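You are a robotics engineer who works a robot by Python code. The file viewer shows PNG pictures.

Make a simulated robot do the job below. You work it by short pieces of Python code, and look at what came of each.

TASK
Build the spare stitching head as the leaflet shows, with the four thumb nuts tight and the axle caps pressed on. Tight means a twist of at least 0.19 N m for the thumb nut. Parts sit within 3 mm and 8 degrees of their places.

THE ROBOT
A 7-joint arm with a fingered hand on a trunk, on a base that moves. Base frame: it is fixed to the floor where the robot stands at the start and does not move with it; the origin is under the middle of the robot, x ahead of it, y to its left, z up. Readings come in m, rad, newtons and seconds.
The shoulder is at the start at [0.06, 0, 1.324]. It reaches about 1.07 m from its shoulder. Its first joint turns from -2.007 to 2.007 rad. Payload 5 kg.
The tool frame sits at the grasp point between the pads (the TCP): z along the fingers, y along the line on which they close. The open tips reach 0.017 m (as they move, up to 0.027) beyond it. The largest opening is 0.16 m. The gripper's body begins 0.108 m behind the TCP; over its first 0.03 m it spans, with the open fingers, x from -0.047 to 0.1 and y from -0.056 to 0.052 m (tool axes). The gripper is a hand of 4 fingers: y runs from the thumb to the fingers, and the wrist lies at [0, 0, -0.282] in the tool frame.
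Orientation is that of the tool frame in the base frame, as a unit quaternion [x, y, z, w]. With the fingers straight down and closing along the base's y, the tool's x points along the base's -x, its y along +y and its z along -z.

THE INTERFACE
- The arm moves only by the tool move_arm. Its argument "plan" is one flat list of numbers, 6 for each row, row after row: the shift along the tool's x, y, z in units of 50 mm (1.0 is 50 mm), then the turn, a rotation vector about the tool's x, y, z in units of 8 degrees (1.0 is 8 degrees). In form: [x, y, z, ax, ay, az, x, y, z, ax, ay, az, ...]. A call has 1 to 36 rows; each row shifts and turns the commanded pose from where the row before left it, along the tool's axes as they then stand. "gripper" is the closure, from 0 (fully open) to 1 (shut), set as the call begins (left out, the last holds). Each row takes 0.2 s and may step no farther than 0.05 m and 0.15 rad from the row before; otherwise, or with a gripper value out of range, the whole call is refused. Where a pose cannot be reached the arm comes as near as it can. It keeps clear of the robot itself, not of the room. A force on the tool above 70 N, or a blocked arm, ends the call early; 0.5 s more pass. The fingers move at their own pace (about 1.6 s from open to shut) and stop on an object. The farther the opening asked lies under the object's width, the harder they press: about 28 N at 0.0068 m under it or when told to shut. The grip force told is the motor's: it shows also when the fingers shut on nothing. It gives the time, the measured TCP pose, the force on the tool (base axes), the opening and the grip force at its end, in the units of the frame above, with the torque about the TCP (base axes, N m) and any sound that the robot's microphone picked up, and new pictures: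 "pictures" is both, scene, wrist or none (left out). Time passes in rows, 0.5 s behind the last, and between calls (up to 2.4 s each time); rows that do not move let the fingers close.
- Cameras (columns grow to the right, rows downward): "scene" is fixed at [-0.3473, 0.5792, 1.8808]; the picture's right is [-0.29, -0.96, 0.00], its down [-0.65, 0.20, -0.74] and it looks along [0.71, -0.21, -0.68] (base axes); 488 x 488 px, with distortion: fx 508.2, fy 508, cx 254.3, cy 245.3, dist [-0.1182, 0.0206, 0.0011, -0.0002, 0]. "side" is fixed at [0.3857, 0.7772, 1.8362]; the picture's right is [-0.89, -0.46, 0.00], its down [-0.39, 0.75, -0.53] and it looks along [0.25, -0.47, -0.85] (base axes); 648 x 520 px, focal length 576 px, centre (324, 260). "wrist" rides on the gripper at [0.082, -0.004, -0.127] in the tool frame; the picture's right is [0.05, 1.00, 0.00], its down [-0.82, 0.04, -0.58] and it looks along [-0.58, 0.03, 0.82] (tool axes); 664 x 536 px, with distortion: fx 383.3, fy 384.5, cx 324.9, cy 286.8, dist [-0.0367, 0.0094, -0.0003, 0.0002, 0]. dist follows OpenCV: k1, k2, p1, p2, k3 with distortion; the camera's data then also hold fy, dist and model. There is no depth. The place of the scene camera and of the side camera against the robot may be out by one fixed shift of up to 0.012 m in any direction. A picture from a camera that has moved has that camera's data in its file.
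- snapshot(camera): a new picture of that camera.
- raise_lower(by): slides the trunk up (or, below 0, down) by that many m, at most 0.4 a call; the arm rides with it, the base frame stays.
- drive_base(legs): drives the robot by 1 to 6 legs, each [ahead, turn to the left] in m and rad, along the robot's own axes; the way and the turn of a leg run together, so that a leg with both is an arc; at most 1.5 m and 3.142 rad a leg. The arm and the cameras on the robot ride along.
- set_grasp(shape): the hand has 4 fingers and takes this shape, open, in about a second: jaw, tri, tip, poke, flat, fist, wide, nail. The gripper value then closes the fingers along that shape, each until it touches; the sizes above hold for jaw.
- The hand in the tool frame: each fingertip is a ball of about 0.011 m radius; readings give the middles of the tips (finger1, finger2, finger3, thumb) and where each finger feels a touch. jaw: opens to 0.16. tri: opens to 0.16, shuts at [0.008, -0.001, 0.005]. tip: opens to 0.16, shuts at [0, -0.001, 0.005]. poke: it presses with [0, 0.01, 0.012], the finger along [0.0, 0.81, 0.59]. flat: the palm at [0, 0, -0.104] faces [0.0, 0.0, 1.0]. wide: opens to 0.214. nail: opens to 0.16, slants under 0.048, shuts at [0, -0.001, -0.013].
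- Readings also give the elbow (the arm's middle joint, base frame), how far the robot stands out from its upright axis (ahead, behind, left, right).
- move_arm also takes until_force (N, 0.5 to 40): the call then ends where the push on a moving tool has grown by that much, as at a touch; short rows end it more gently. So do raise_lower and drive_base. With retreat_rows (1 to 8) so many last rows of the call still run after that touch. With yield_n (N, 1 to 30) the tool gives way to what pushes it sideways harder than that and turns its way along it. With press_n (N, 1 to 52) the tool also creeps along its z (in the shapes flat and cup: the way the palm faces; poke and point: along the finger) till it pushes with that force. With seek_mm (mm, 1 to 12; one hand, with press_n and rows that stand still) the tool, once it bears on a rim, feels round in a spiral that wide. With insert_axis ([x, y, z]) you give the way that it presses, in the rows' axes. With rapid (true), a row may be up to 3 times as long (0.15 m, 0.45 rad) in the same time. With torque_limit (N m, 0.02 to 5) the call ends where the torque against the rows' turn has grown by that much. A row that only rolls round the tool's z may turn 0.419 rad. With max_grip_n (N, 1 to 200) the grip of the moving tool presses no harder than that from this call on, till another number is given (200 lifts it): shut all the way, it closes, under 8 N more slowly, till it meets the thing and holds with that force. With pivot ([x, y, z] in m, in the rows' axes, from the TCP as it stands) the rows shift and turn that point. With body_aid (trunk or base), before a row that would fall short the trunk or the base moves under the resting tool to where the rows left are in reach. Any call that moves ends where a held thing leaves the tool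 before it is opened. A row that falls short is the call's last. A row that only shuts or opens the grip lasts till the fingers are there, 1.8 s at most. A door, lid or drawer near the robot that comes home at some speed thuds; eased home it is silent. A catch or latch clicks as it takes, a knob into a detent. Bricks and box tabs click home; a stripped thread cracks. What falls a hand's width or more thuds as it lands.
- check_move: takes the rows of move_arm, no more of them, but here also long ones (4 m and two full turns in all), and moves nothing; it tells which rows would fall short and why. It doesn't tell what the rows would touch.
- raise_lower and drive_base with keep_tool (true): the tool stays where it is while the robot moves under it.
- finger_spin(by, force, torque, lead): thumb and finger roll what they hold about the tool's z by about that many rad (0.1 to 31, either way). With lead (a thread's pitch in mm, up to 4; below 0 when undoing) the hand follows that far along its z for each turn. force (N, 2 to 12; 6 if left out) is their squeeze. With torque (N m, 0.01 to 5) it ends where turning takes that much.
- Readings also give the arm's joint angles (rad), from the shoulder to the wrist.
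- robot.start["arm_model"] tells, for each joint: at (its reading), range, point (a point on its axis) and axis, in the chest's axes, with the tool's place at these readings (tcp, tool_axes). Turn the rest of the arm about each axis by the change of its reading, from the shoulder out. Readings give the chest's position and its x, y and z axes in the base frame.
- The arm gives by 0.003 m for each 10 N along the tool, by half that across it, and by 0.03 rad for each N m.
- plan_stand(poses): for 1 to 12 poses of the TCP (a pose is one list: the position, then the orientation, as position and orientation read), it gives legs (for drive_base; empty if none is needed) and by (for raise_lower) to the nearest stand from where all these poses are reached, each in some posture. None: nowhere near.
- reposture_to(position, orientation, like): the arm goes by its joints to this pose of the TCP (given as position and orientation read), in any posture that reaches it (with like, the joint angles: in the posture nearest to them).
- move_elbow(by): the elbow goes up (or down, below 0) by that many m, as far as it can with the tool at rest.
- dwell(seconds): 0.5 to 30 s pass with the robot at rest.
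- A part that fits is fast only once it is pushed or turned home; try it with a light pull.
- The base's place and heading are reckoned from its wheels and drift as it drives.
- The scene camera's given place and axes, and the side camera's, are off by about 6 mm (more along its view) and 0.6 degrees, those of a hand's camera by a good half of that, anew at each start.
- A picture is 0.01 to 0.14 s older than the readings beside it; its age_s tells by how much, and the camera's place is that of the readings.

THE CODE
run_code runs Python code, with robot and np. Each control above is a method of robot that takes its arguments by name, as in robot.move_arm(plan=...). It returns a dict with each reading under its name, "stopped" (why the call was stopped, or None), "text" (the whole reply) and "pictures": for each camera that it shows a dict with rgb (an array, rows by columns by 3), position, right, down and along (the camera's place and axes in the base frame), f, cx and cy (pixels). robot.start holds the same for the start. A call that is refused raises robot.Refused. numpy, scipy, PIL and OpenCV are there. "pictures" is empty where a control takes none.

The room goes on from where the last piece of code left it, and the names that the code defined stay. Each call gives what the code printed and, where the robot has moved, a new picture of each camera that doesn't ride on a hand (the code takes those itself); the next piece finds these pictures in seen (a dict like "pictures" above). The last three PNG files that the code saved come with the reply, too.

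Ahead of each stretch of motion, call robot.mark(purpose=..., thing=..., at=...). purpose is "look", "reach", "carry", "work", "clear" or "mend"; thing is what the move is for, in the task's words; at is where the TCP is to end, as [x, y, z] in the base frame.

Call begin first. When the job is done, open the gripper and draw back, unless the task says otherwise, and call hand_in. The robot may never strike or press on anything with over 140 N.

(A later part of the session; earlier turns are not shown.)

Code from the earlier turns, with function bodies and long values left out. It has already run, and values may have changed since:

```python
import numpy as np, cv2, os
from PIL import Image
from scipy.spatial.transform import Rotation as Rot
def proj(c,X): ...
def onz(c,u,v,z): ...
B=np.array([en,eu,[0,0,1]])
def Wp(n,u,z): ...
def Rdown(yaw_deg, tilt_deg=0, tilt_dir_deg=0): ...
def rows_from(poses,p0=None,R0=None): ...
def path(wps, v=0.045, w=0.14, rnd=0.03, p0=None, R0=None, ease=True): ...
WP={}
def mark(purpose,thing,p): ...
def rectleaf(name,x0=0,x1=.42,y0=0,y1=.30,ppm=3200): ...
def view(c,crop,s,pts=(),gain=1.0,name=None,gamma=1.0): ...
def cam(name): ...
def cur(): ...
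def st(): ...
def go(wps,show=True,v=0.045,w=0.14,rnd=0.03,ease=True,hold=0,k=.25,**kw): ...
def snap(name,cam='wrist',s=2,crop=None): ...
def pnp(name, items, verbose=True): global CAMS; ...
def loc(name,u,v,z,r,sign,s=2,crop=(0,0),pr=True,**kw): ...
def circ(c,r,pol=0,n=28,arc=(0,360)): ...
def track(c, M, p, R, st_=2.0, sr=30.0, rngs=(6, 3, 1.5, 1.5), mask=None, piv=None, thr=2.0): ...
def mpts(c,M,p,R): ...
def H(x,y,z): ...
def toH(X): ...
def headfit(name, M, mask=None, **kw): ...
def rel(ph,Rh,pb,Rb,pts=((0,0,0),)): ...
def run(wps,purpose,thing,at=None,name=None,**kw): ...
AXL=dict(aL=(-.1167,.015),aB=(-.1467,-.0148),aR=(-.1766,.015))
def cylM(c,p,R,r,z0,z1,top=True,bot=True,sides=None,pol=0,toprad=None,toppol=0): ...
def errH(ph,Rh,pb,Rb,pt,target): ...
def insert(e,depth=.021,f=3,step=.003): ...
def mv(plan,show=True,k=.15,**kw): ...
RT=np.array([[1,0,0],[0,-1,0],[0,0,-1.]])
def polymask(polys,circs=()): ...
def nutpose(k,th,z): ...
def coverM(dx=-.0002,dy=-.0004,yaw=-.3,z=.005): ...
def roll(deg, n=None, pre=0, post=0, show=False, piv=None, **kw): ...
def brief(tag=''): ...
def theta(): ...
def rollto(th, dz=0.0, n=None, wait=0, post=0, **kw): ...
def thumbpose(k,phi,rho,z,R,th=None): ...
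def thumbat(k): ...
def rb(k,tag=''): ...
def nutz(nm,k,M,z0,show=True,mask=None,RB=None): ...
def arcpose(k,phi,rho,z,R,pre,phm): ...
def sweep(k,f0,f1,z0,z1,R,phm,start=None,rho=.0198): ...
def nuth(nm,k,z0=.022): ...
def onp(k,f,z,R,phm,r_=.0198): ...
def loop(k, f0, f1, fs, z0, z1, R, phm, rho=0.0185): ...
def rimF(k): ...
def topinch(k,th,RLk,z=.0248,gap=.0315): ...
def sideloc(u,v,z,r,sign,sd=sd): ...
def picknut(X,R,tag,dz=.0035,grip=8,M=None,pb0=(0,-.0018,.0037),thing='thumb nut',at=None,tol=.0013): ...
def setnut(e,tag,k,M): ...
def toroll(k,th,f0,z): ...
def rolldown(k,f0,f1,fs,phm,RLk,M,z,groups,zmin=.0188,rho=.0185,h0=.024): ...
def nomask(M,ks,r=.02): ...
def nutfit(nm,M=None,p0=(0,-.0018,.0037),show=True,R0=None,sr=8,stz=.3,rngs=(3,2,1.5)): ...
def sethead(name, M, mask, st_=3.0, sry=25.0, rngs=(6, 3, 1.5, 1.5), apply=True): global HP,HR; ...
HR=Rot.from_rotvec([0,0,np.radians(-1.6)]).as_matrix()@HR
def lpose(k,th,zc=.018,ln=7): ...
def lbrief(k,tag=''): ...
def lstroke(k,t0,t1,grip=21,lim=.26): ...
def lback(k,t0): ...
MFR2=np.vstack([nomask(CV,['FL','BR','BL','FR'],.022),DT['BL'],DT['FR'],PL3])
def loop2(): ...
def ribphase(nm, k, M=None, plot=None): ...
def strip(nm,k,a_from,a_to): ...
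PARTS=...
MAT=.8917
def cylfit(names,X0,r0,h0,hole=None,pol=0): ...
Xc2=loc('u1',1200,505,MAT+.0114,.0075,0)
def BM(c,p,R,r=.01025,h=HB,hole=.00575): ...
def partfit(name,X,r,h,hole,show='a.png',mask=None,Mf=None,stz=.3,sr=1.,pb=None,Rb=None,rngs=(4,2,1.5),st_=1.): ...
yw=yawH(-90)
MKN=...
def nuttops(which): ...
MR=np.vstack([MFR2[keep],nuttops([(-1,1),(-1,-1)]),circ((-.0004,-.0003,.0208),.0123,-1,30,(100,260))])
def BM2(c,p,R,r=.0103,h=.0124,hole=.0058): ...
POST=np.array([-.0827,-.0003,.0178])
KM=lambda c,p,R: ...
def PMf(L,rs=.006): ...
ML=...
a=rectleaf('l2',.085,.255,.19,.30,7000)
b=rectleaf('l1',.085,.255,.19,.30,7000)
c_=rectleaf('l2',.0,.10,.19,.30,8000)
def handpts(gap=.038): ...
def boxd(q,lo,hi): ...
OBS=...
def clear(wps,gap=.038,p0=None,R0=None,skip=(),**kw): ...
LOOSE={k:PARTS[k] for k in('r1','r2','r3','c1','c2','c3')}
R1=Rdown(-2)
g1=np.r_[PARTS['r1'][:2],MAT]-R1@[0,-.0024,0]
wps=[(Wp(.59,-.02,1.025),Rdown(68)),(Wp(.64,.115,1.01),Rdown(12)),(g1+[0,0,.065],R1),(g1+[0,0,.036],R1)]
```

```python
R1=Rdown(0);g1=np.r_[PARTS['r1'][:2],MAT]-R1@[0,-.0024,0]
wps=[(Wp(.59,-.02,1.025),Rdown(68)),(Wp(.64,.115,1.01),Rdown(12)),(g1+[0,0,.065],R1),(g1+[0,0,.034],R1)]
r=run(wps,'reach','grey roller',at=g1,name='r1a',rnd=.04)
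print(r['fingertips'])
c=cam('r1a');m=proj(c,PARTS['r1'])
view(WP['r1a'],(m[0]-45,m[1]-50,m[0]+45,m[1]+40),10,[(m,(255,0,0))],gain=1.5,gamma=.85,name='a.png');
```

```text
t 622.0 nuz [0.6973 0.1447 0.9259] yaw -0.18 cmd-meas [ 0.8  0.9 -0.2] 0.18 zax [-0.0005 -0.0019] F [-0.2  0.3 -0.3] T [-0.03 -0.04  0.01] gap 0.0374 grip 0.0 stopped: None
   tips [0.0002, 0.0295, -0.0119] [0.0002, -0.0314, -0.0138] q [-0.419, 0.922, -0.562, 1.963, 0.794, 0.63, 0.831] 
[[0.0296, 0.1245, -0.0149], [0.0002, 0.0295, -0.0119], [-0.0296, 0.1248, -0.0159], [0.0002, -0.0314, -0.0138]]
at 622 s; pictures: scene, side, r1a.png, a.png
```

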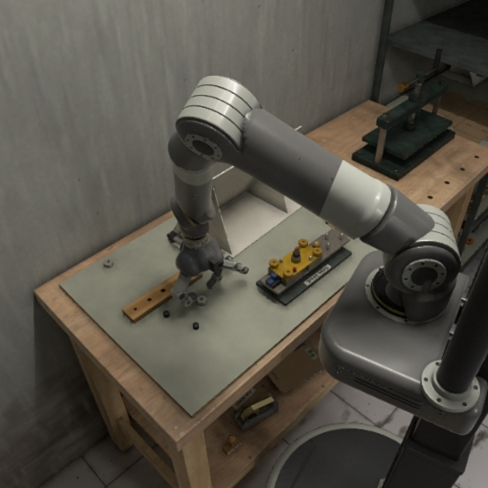

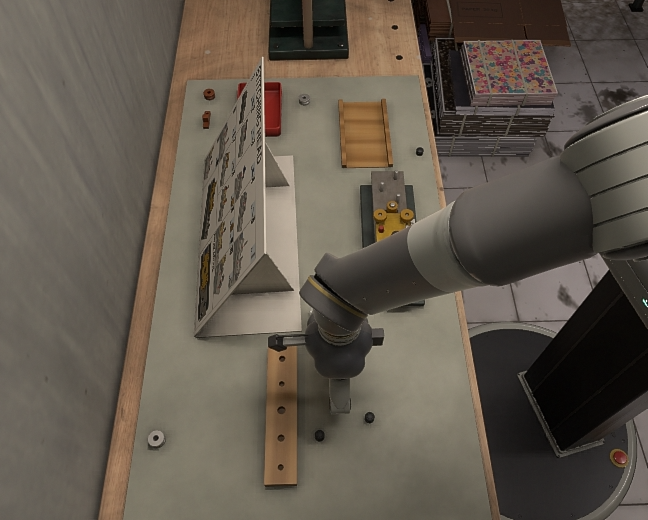

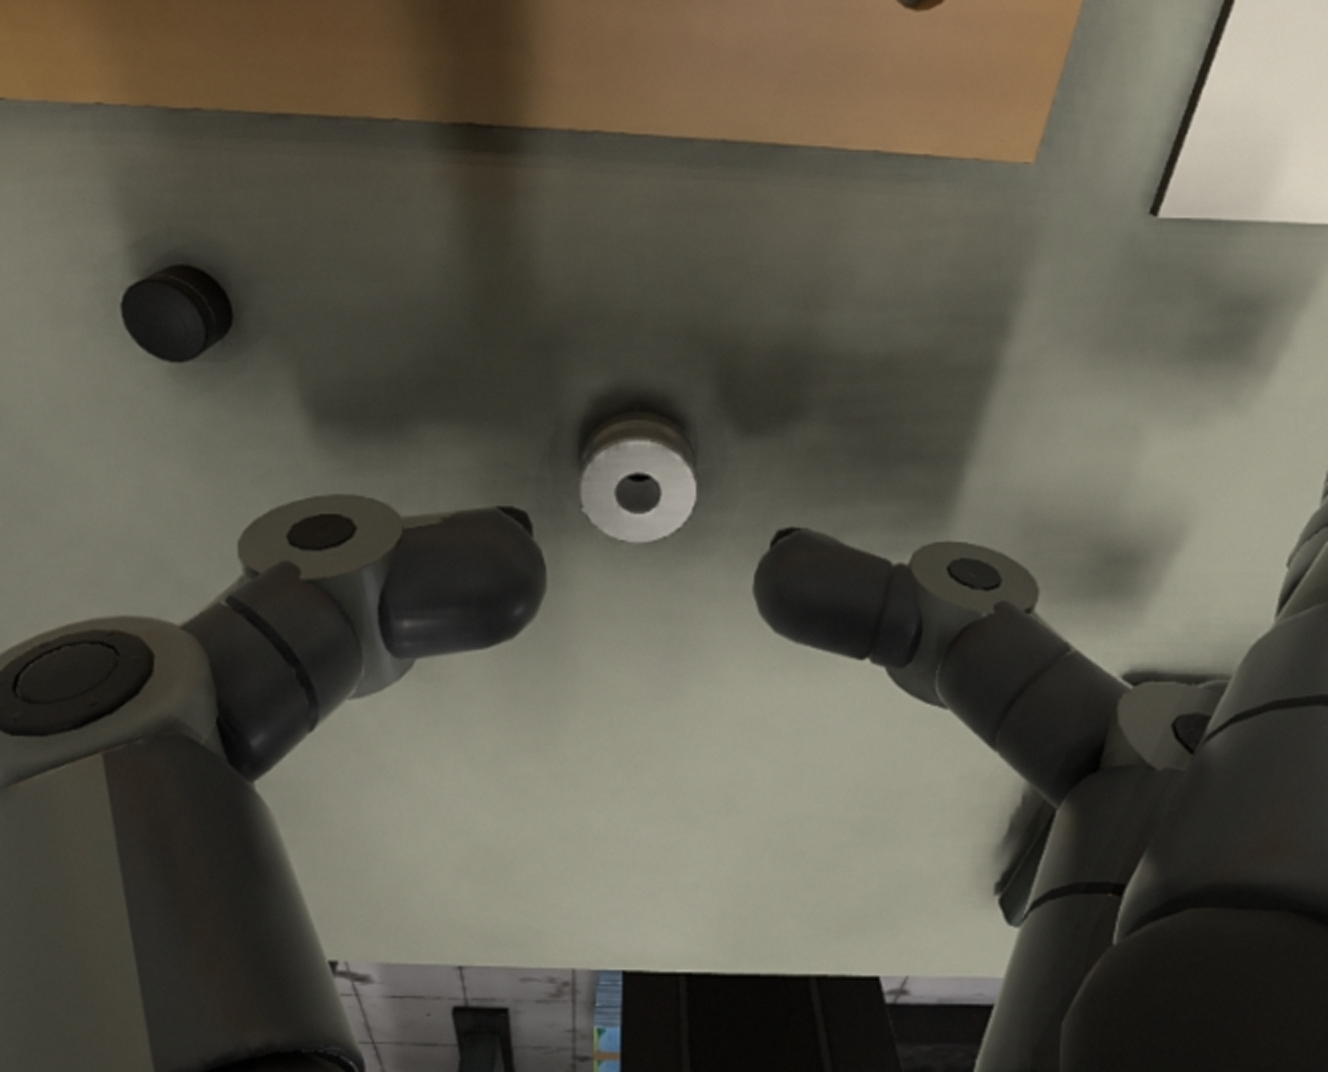

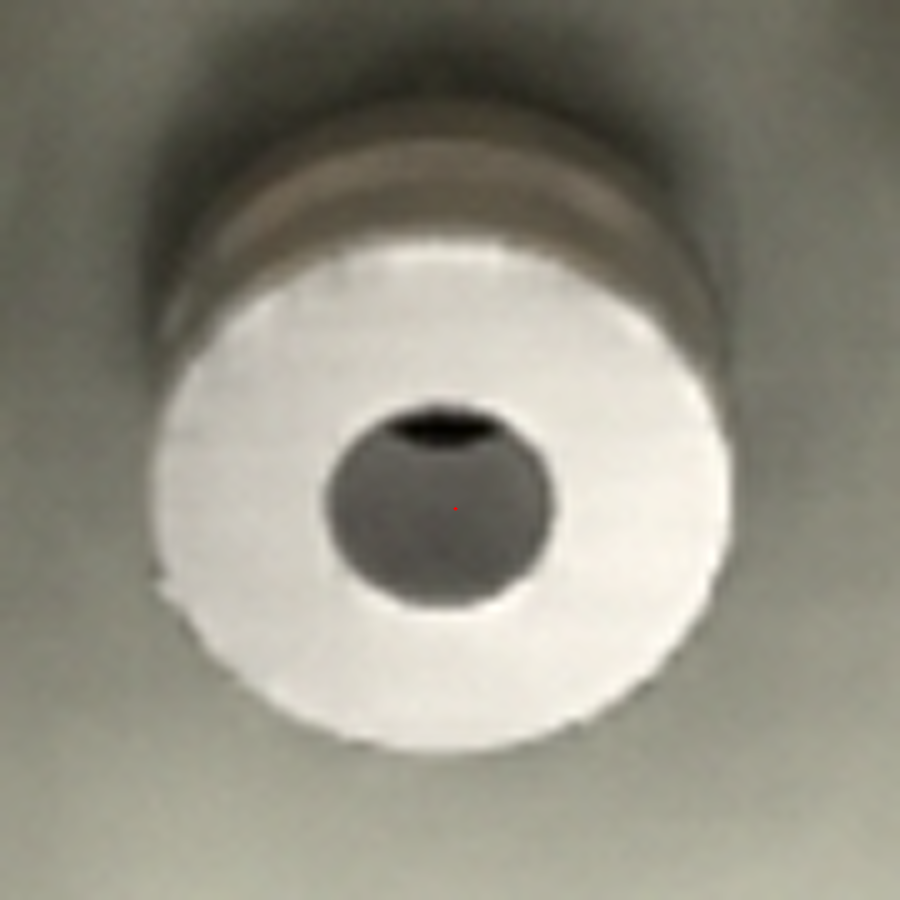

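```python
HRL=.014
X1=loc('r1a',638,492,MAT+HRL,.0048,1);X1o=loc('r1a',638,492,MAT+HRL,.0124,-1,span=.12)
def RM(c,p,R,r=.0124,h=HRL,hole=.0048):
    o=R.T@(np.array(c['position'])-p);a=np.degrees(np.arctan2(o[1],o[0]))
    return np.vstack([circ((0,0,h),hole,0,24),circ((0,0,h),r,0,16,(a+180-50,a+180+50)),circ((0,0,0),r,0,16,(a-50,a+50)),circ((0,0,h),r,0,12,(a-45,a+45))])
def godown(X,R,tag,Mf,h,f=3,pinch=-.0024,zt=-.0012):
    # X: base centre on the mat
    g=X-R@[0,pinch,0]
    go([(g+[0,0,.009],R)],v=.014,k=.15,show=False)
    mv(rows_from([(g+[0,0,z],R) for z in(.006,.0035,.0015,.0002,zt)]),until_force=f,k=.2)
    snap(tag,s=0);return partfit(tag,X,0,h,0,Mf=Mf)
pb,Rb=godown(np.r_[X1[:2],MAT],R1,'r1b',RM,HRL)
```

```text
r1a [0.6982 0.1486 0.9057] d 9.87 err 0.04 moved 0.7px
r1a [0.6982 0.1486 0.9057] d 24.87 err 0.03 moved 0.5px
t 624.4 nuz [0.6991 0.147  0.8911] yaw -0.07 cmd-meas [-1.  -0.8 -0.6] 0.07 zax [ 0.0039 -0.001 ] F [ 0.4 -0.5  0.6] T [-0.03  0.01  0.04] gap 0.0374 grip 0.0 stopped: None
   tips [0.0002, 0.0295, -0.0119] [0.0002, -0.0314, -0.0138] q [-0.379, 0.986, -0.504, 1.934, 0.862, 0.572, 0.805] 
r1b base in tool [ 0.79 -1.5  -0.72] axis [0.4 0. ] 0.32 67
at 624 s; pictures: scene, side, a.png
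```

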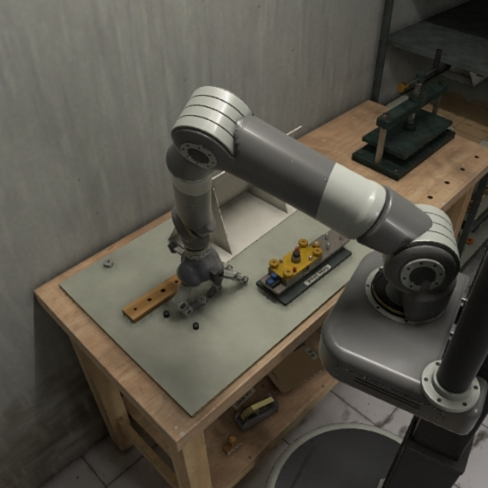

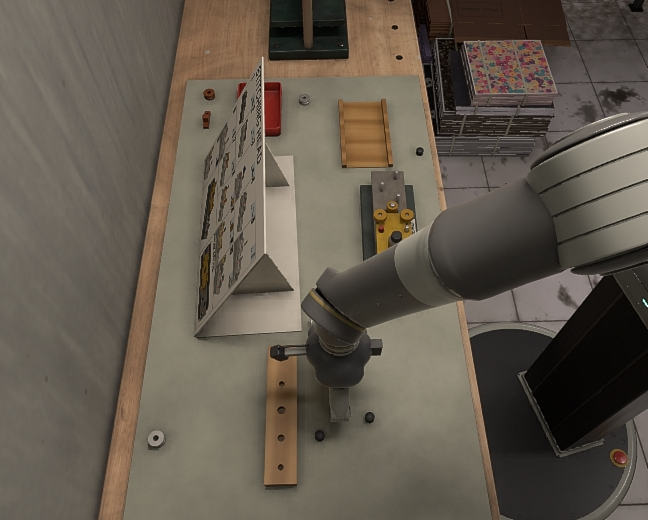

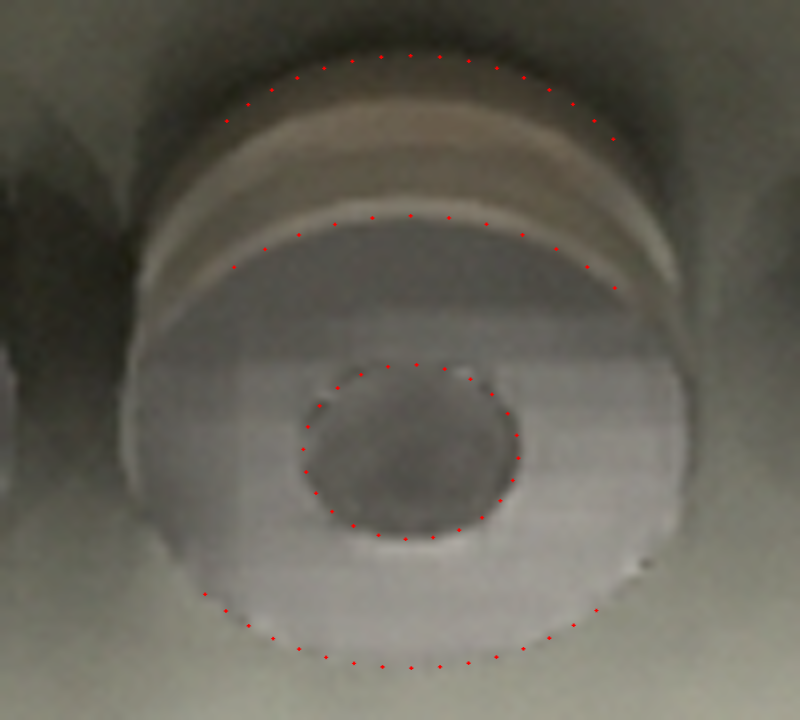

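```python
def grab(thing,at,shift=(0,0,0),grip=8,up=(.003,.009,.017,.025,.03),nz=2):
    p,R=cur()
    r=mv(rows_from([(p+R@np.array(shift,float),R)])+[0]*6*nz if np.any(shift) else [0]*6*nz,gripper=1,max_grip_n=grip,k=0,show=False)
    print('gap',r['finger_gap'],'grip',r['gripper_force'],'F',r['ft_force'])
    p,R=cur();mark('carry',thing,at)
    r=mv(rows_from([(p+[0,0,z],R) for z in up]),k=.2);return r
print(AXL)
r=grab('grey roller',H(-.1167,.015,-.02),shift=(.0005,.0004,0))
snap('r1c');mkR=polymask([],[(545,580,45),(748,580,48)])
pb,Rb=partfit('r1c',None,0,HRL,0,pb=np.array([0,-.0024,-.0008]),Rb=RT,sr=np.array([30,30,.01]),stz=.4,Mf=RM,mask=mkR)
```

```text
{'aL': (-0.1167, 0.015), 'aB': (-0.1467, -0.0148), 'aR': (-0.1766, 0.015)}
gap 0.0218 grip 8.3 F [-0.5, -0.1, -0.1]
t 627.1 nuz [0.6988 0.1459 0.9207] yaw 0.05 cmd-meas [ 0.   0.1 -0.1] -0.06 zax [0.0063 0.0004] F [ 0.5  0.2 -1.2] T [ 0.01 -0.02 -0.01] gap 0.0198 grip 8.3 stopped: None
   tips [-0.0004, 0.0186, -0.0117] [0.0002, -0.0248, -0.0141] q [-0.414, 0.927, -0.552, 1.963, 0.805, 0.616, 0.829] {'touch': [None, [-0.0011, 0.0115, -0.0121], None, [0.0026, -0.0147, -0.0135]]}
r1c base in tool [ 0.66 -2.2  -1.11] axis [0.1 0.1] 0.21 68
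at 627 s; pictures: scene, side, r1c.png, a.png
```

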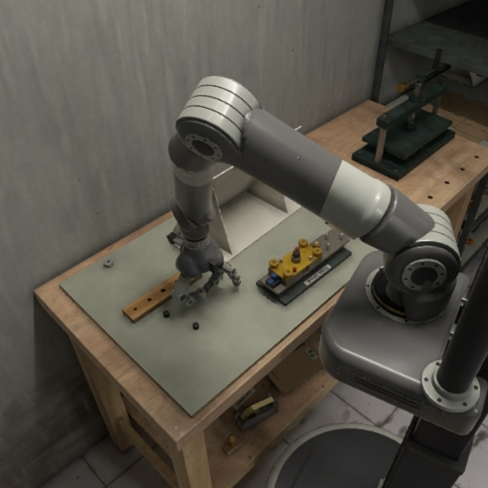

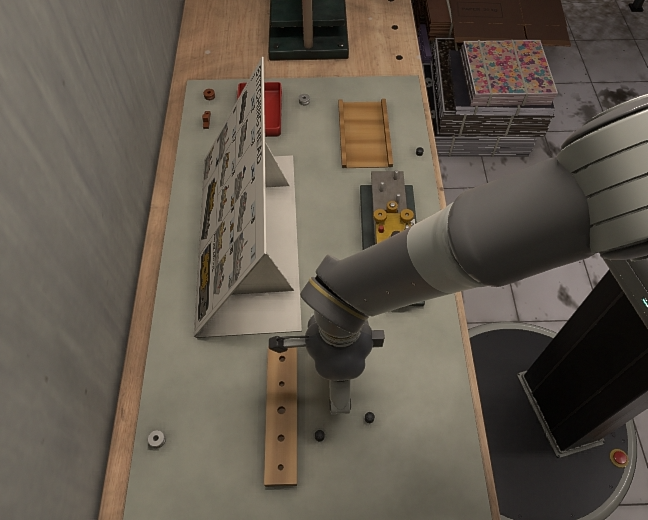

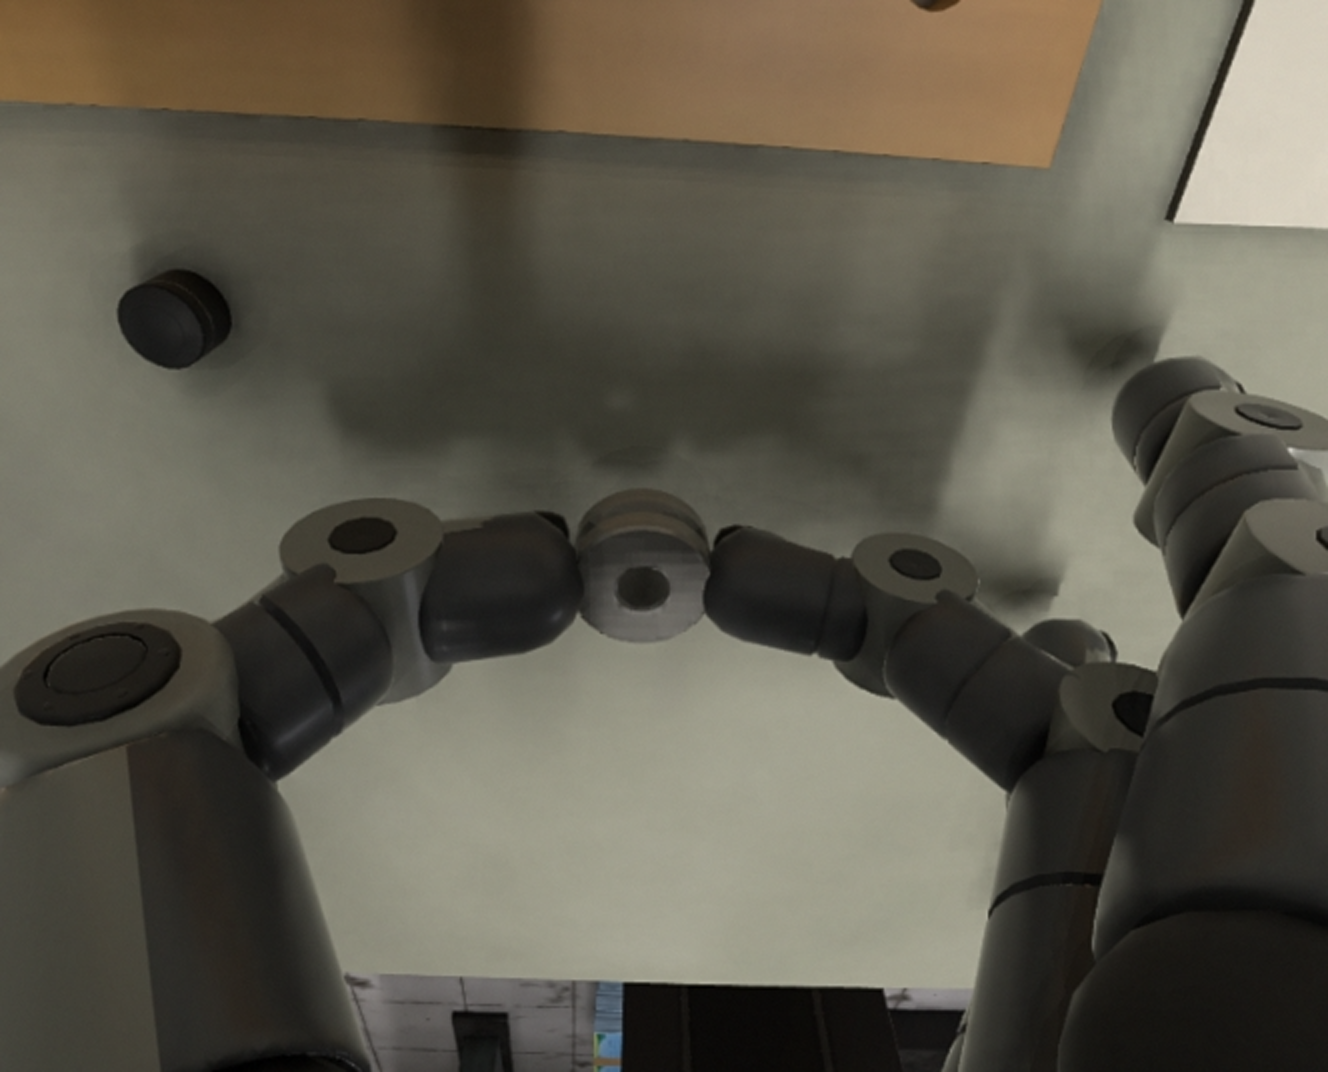

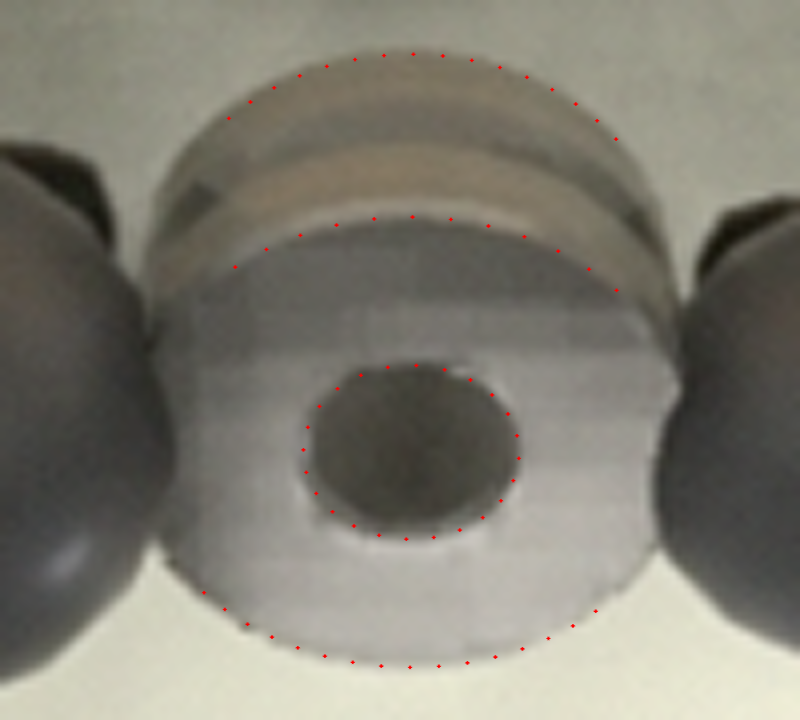

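```python
PBr,RBr=pb.copy(),RT.copy()
def AM(c,p,R,r=.004,z0=-.019,z1=.0024):
    return np.vstack([cylM(c,p,R,r,z0,z1-.0008,top=False,sides=(z0+.002,z1-.003)),circ((0,0,z1),r-.001,0,14)])
ims=[]
for k_,(x,y) in AXL.items():
    for nm in('u5','u6','u7','u8','v4','v7'):
        if nm not in CAMS:
            headfit(nm,MR if nm[0]=='u' else ML,MKN,rngs=(5,3,1.5,1.5),st_=2.,sr=np.array([4,4,6.]))
        c=cam(nm);p0=H(x,y,0);m=proj(c,H(x,y,-.008));M=AM(c,p0,HR)
        a_=proj(c,H(x,y,.002)).astype(int);b_=proj(c,H(x,y,-.019)).astype(int)
        hid=MKN[a_[1],a_[0]] or MKN[b_[1],b_[0]]
        if nm=='u8' and k_=='aL': hid=False
        if hid: continue
        p_,R_,i=track(c,M,p0,HR,st_=np.array([2,2,.01]),sr=.01,rngs=(2.5,1.5,1.2))
        print(k_,nm,np.round(toH(p_)*1000,2),i['med'],i['n'])
        ims.append(cv2.resize(view(WP[nm],(m[0]-18,m[1]-28,m[0]+18,m[1]+28),8,[(mpts(c,M,p_,R_),(255,0,0))],gain=1.8,gamma=.9),(240,374)))
while len(ims)%6: ims.append(np.zeros_like(ims[0]))
Image.fromarray(np.vstack([np.hstack(ims[i:i+6]) for i in range(0,len(ims),6)])).save('a.png')
```

```text
head {'n': 270, 'med': 0.25, 'd': array([-0.9,  0. , -0.1,  0. , -2. , -2. ]), 'sd': array([0.07, 0.11, 0.19, 2.62, 1.5 , 0.97])} tool [ 0.5824 -0.167   0.9874] yaw 90.23 cmd-true [-0.5 -0.5 -0.3] 0.22
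aL u8 [-116.38   14.78   -0.  ] 0.29 58
aL v4 [-116.33   14.83    0.  ] 0.15 55
head {'n': 269, 'med': 0.2, 'd': array([ 0.4, -0.9, -0.3,  0.9, -0.4, -1. ]), 'sd': array([0.11, 0.09, 0.25, 3.12, 1.21, 0.74])} tool [ 0.5855 -0.0834  0.9724] yaw 87.93 cmd-true [-0.4 -1.   0.6] 0.13
aL v7 [-116.7    14.81    0.  ] 0.29 57
aB u6 [-146.27  -14.95    0.  ] 0.14 49
aB u7 [-146.41  -15.06    0.  ] 0.2 52
aB v4 [-146.22  -15.04    0.  ] 0.18 51
aB v7 [-146.71  -15.      0.  ] 0.15 55
aR u5 [-176.28   15.03    0.  ] 0.14 57
aR u6 [-175.96   14.94   -0.  ] 0.16 56
aR u7 [-176.2    14.92    0.  ] 0.17 54
aR u8 [-175.99   14.89    0.  ] 0.15 53
aR v4 [-176.11   15.03   -0.  ] 0.25 57
aR v7 [-176.06   14.87   -0.  ] 0.14 55
at 627 s; pictures: a.png
```

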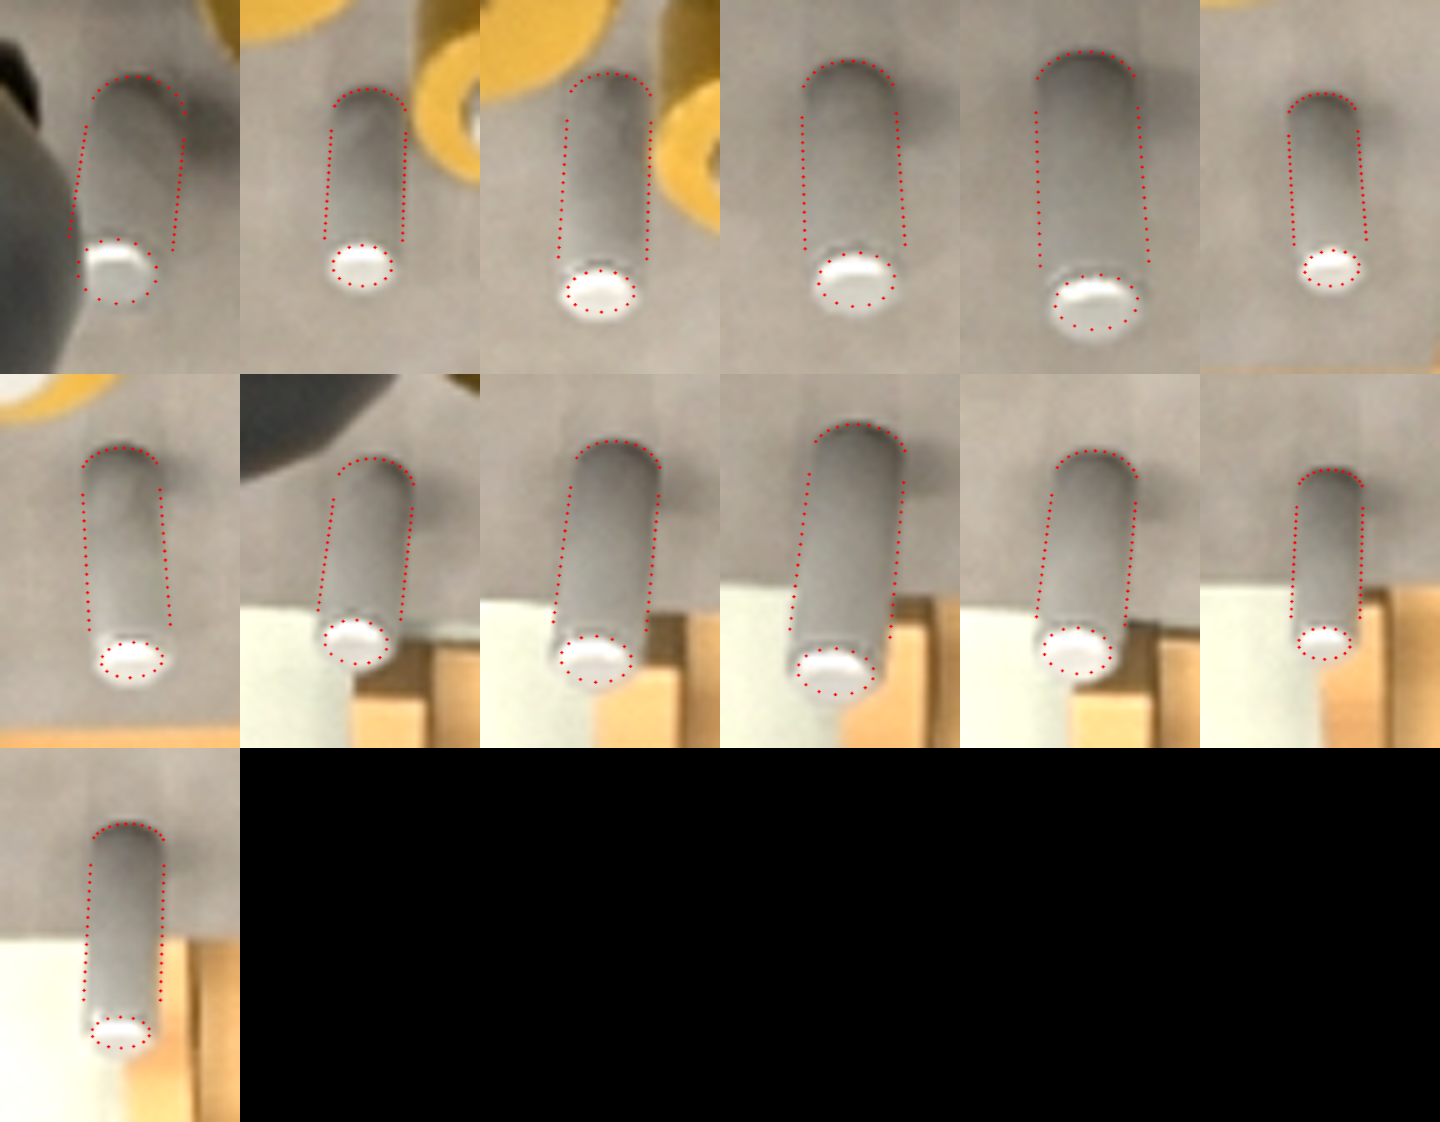

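```python
AXL={'aL':(-.1164,.0149),'aB':(-.1463,-.015),'aR':(-.1762,.015)};ZAX=.0028
LOOSE.pop('r1',None)
Rp=Rdown(yw)
def over_(k,z,PB,R=None):
    R=Rp if R is None else R
    return H(*AXL[k],z)-R@PB
tp=over_('aL',.028,PBr);p,R=cur()
wps=[(p+[0,0,.035],R),(Wp(.64,.115,1.02),Rdown(12)),(Wp(.585,-.02,1.035),Rdown(68)),(tp+Wp(0,.02,.045),Rp),(tp+[0,0,.012],Rp),(tp,Rp)]
clear(wps,gap=.022,rnd=.04)
r=run(wps,'carry','grey roller',at=over_('aL',-.019,PBr),name='r1d',rnd=.04)
```

```text
{'leaflet': 26, 'leafbase': 28, 'block': 41, 'stand': 27, 'head': 15, 'plug': 41, 'bush': 24, 'c2': 48, 'c3': 45}
t 630.8 nuz [ 0.5646 -0.2005  0.9786] yaw 87.83 cmd-meas [ 0.8 -0.2  1.7] 0.27 zax [-0.0008 -0.0027] F [-0.2  0.6  0.3] T [0.01 0.04 0.02] gap 0.0199 grip 8.5 stopped: None
   tips [-0.0004, 0.0186, -0.0117] [0.0002, -0.0248, -0.0141] q [0.648, 0.634, -0.26, 2.171, 0.302, 0.443, -1.077] {'touch': [None, [-0.0025, 0.0108, -0.0122], None, [0.0021, -0.0152, -0.0137]]}
at 631 s; pictures: scene, side, r1d.png
```

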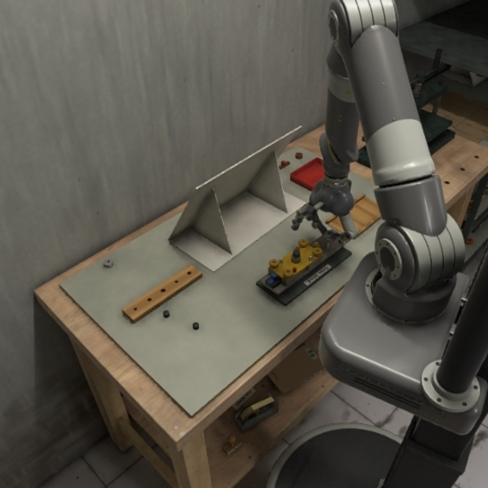

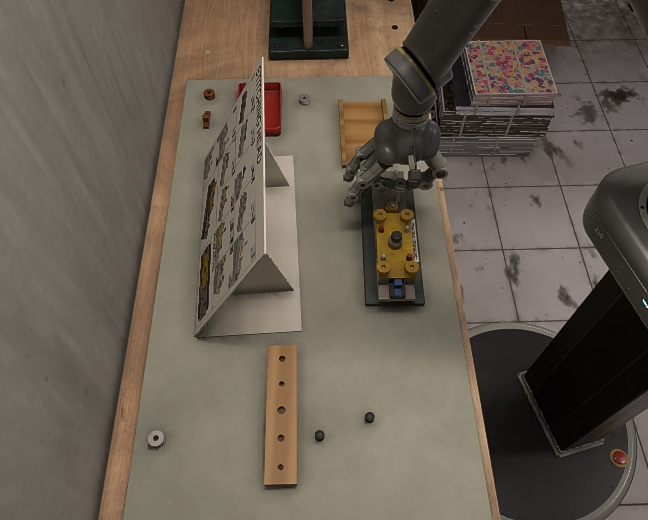

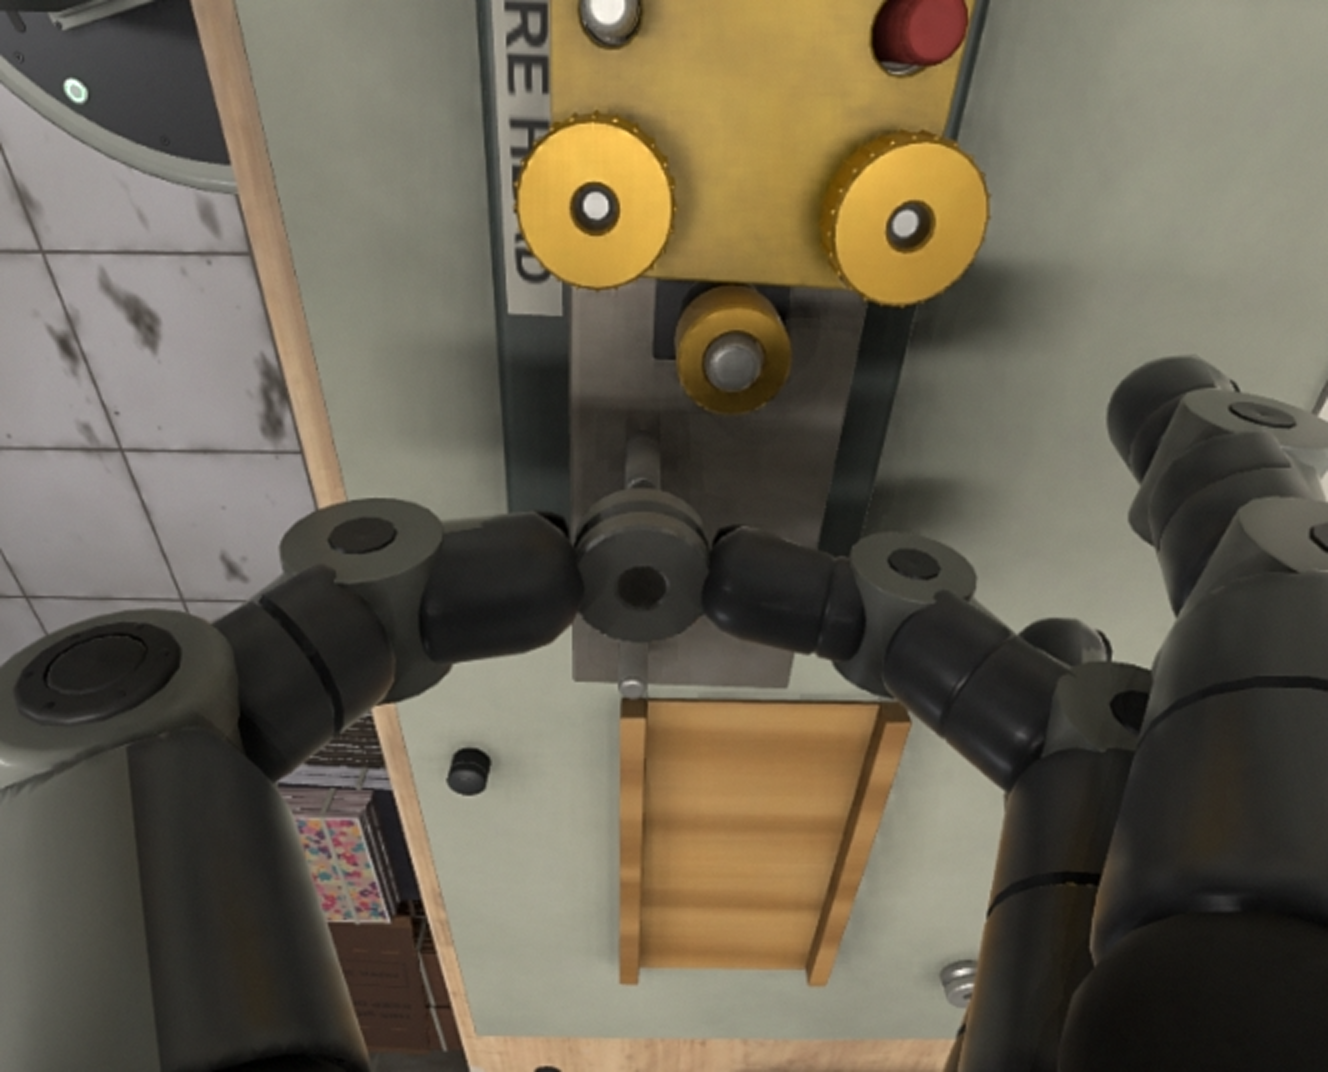

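```python
MKRo=cv2.dilate(MKN.astype(np.uint8),np.ones((5,19),np.uint8))>0;MKRo|=polymask([],[(642,565,80)])
cvend=MFR2[(np.abs(MFR2[:,0]+.0703)<.0006)&(MFR2[:,2]>0)];print(len(cvend))
MA=np.vstack([MR[~((np.abs(MR[:,0]+.0703)<.0006)&(np.abs(MR[:,2]-.005)<.001))],circ((POST[0],POST[1],.0178),.004,0,16)])
tc,ph,Rh=headfit('r1d',MA,MKRo,rngs=(6,3,1.5,1.5),st_=2.,sr=np.array([4,4,6.]))
pb,Rb=partfit('r1d',None,0,HRL,0,pb=PBr,Rb=RT,sr=np.array([30,30,.01]),stz=.3,Mf=RM,mask=mkR,show=None)
rel(ph,Rh,pb,Rb)
M_=AM(cam('r1d'),H(*AXL['aL'],0),HR)
view(WP['r1d'],(240,40,510,360),3,[(mpts(tc,MA,ph,Rh),(255,0,0)),(mpts(cam('r1d'),M_,H(*AXL['aL'],0),HR),(0,255,0))],gain=1.6,gamma=.8,name='a.png');
def lower(k,z,PB,tag,off=(0,0),R=None,M=None,mask=None):
    R=Rp if R is None else R
    tp=over_(k,z,PB,R)+Wp(off[0],off[1],0)-Wp(0,0,0);d=cur()[0][2]-tp[2]
    zs=[z_ for z_ in(.028,.02,.013,.008,.004,.002,.0007,0) if z_<d-.002]
    mv(rows_from([(tp+[0,0,z_],R) for z_ in zs]),until_force=3,k=.1)
    snap(tag,s=0);return headfit(tag,MA if M is None else M,MKRo if mask is None else mask,rngs=(5,3,1.5,1.5),st_=2.,sr=np.array([4,4,6.]))
tc,ph,Rh=lower('aL',.006,PBr,'r1e',off=(-.0003,-.0008))
pb,Rb=partfit('r1e',None,0,HRL,0,pb=PBr,Rb=RT,sr=np.array([30,30,.01]),stz=.3,Mf=RM,mask=mkR,show=None)
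rel(ph,Rh,pb,Rb);print('err',errH(ph,Rh,pb,Rb,(0,0,0),(*AXL['aL'],ZAX))*1000)
M_=AM(cam('r1e'),H(*AXL['aL'],0),HR)
view(WP['r1e'],(240,60,520,400),3,[(mpts(tc,MA,ph,Rh),(255,0,0)),(mpts(cam('r1e'),M_,H(*AXL['aL'],0),HR),(0,255,0))],gain=1.6,gamma=.8,name='b.png');
```

```text
8
head {'n': 187, 'med': 0.28, 'd': array([ 0.3, -0.8, -0.6,  0.6, -3. ,  1.4]), 'sd': array([0.11, 0.12, 0.31, 2.47, 1.9 , 1.57])} tool [ 0.5656 -0.2002  0.9787] yaw 88.05 cmd-true [-0.4 -0.5  1.1] -0.02
r1d base in tool [ 1.05 -2.57 -1.29] axis [-0.5  0.6] 0.31 67
in head: rot [ 0.59 -0.62 -0.05] [array([-115.5 ,   15.12,   26.64])]
t 632.5 nuz [ 0.5662 -0.2015  0.9586] yaw 88.40 cmd-meas [-1.1 -0.  -0.3] -0.30 zax [ 0.001  -0.0017] F [-0.  -0.4 -0.4] T [-0.04 -0.   -0.01] gap 0.0199 grip 8.4 stopped: None
   tips [-0.0004, 0.0186, -0.0117] [0.0002, -0.0248, -0.0141] q [0.682, 0.682, -0.222, 2.161, 0.326, 0.389, -1.084] {'touch': [None, [-0.0017, 0.0116, -0.0123], None, [0.0019, -0.0142, -0.0143]]}
head {'n': 185, 'med': 0.33, 'd': array([-0.6, -0.1,  0.1, -0.5, -1.5, -0.3]), 'sd': array([0.11, 0.08, 0.22, 2.42, 1.68, 1.24])} tool [ 0.5656 -0.2002  0.9584] yaw 88.35 cmd-true [-0.4 -1.3 -0.1] -0.22
r1e base in tool [ 1.09 -2.67 -1.25] axis [-0.6  0.4] 0.28 67
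in head: rot [ 0.41 -0.63  0.25] [array([-115.46,   15.23,    6.24])]
err [-0.9406 -0.3286 -3.4364]
at 633 s; pictures: scene, side, a.png, b.png
```

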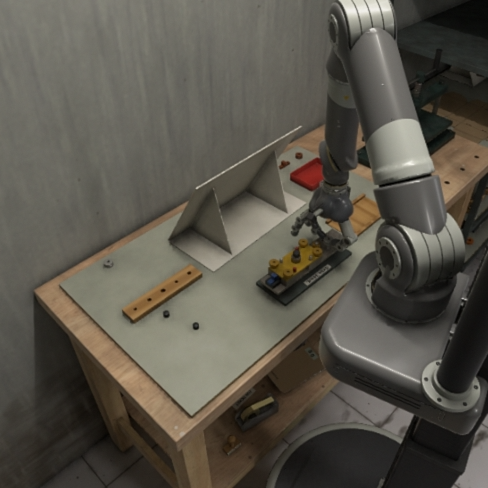

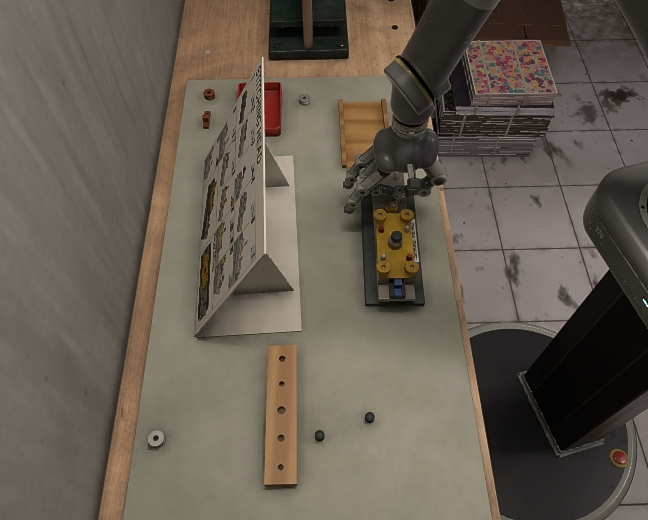

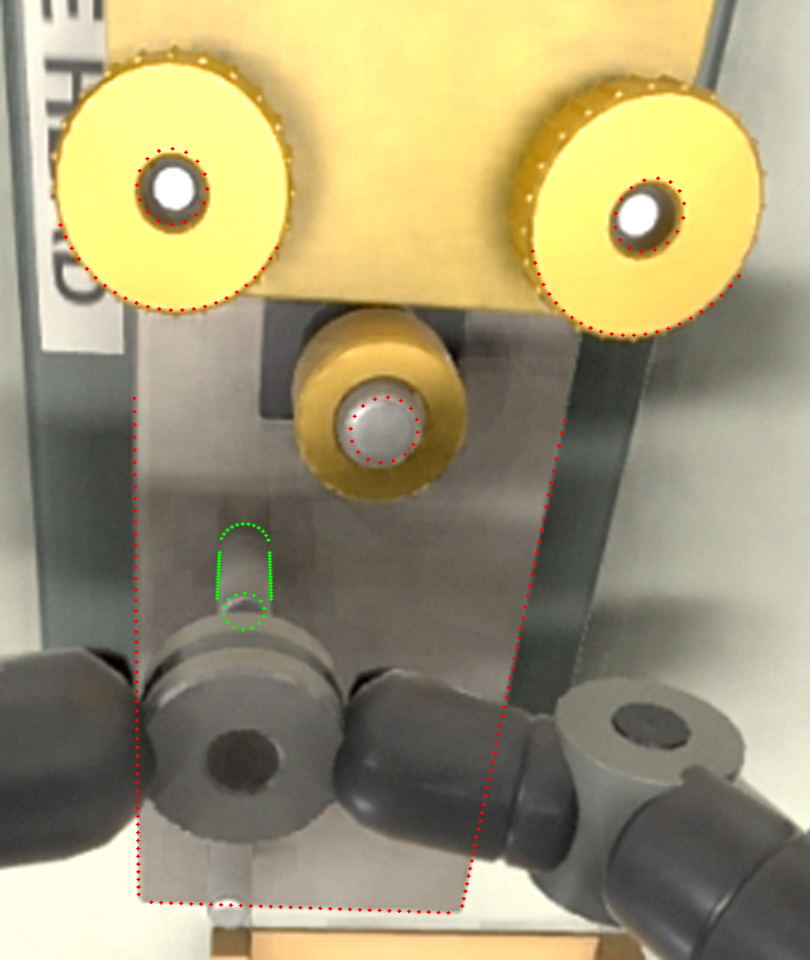

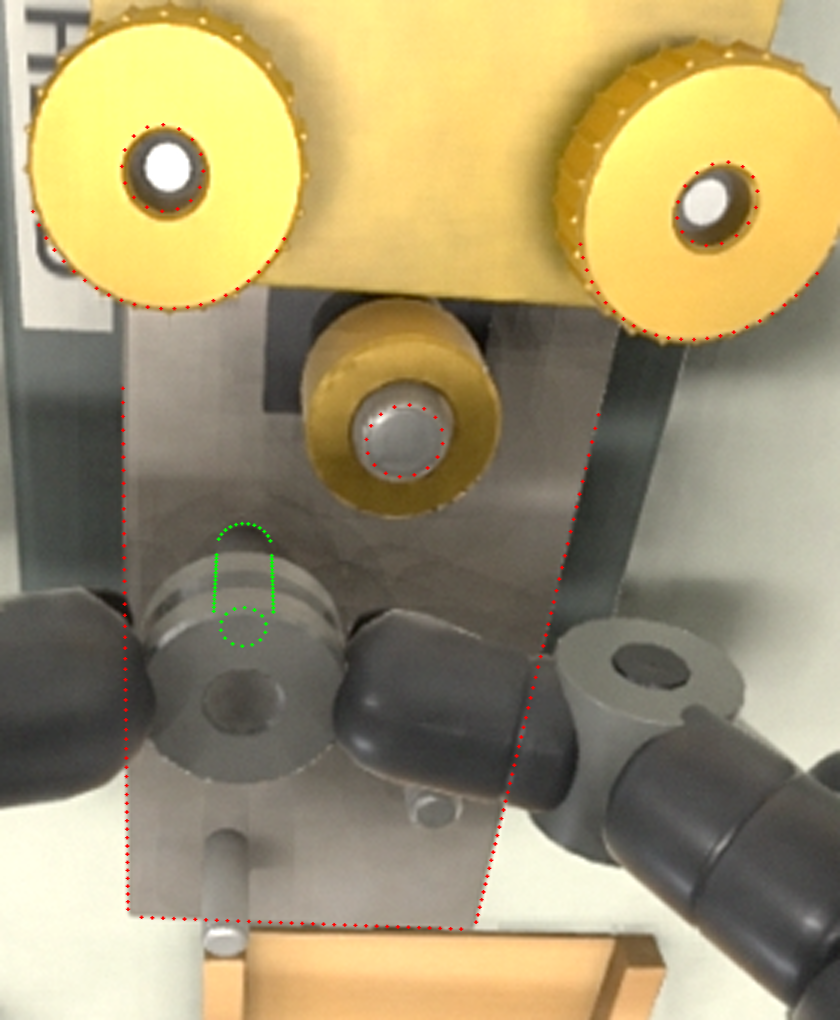

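```python
r=insert((-.0006,-.0003),depth=.0272,f=3)
snap('r1f',s=0);tc,ph,Rh=headfit('r1f',MA,MKRo,rngs=(5,3,1.5,1.5),st_=2.,sr=np.array([4,4,6.]))
pb,Rb=partfit('r1f',None,0,HRL,0,pb=pb,Rb=RT,sr=np.array([30,30,.01]),stz=.3,Mf=lambda c,p,R:RM(c,p,R)[24:],mask=mkR,show=None)
rel(ph,Rh,pb,Rb)
view(WP['r1f'],(220,120,460,420),4,gain=1.6,gamma=.8,name='b.png');
```

```text
t 635.4 nuz [ 0.5665 -0.2029  0.9375] yaw 88.40 cmd-meas [-1.   0.8  0. ] -0.27 zax [ 0.001  -0.0017] F [-0.5 -0.2  1.5] T [0.   0.02 0.  ] gap 0.0152 grip 8.3 stopped: stopped in row 12: the force on the tool changed by as much as was asked; the commanded pose now lies on the row's line, as far along as the tool got
   tips [-0.0001, 0.0172, -0.0122] [-0.0001, -0.0233, -0.0138] q [0.712, 0.737, -0.188, 2.142, 0.351, 0.344, -1.086] {'touch': [None, [-0.0001, 0.0103, -0.0035], None, [-0.0005, -0.0142, -0.0019]], 'stopped in row 12': "the force on the tool changed by as much as was asked; the commanded pose now lies on the row's line, as far along as the tool got"}
head {'n': 182, 'med': 0.26, 'd': array([-0.8, -0.9, -0.5, -1.9, -3.6,  0.2]), 'sd': array([0.12, 0.06, 0.17, 2.14, 1.36, 1.08])} tool [ 0.5666 -0.2016  0.9371] yaw 88.40 cmd-true [-1.  -0.6  0.4] -0.25
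r1f base in tool [ 1.5  -2.88 -1.23] axis [-0.3 -0.2] 0.1 27
in head: rot [-0.09 -0.29  0.3 ] [array([-116.39,   14.34,  -14.99])]
at 635 s; pictures: scene, side, b.png
```

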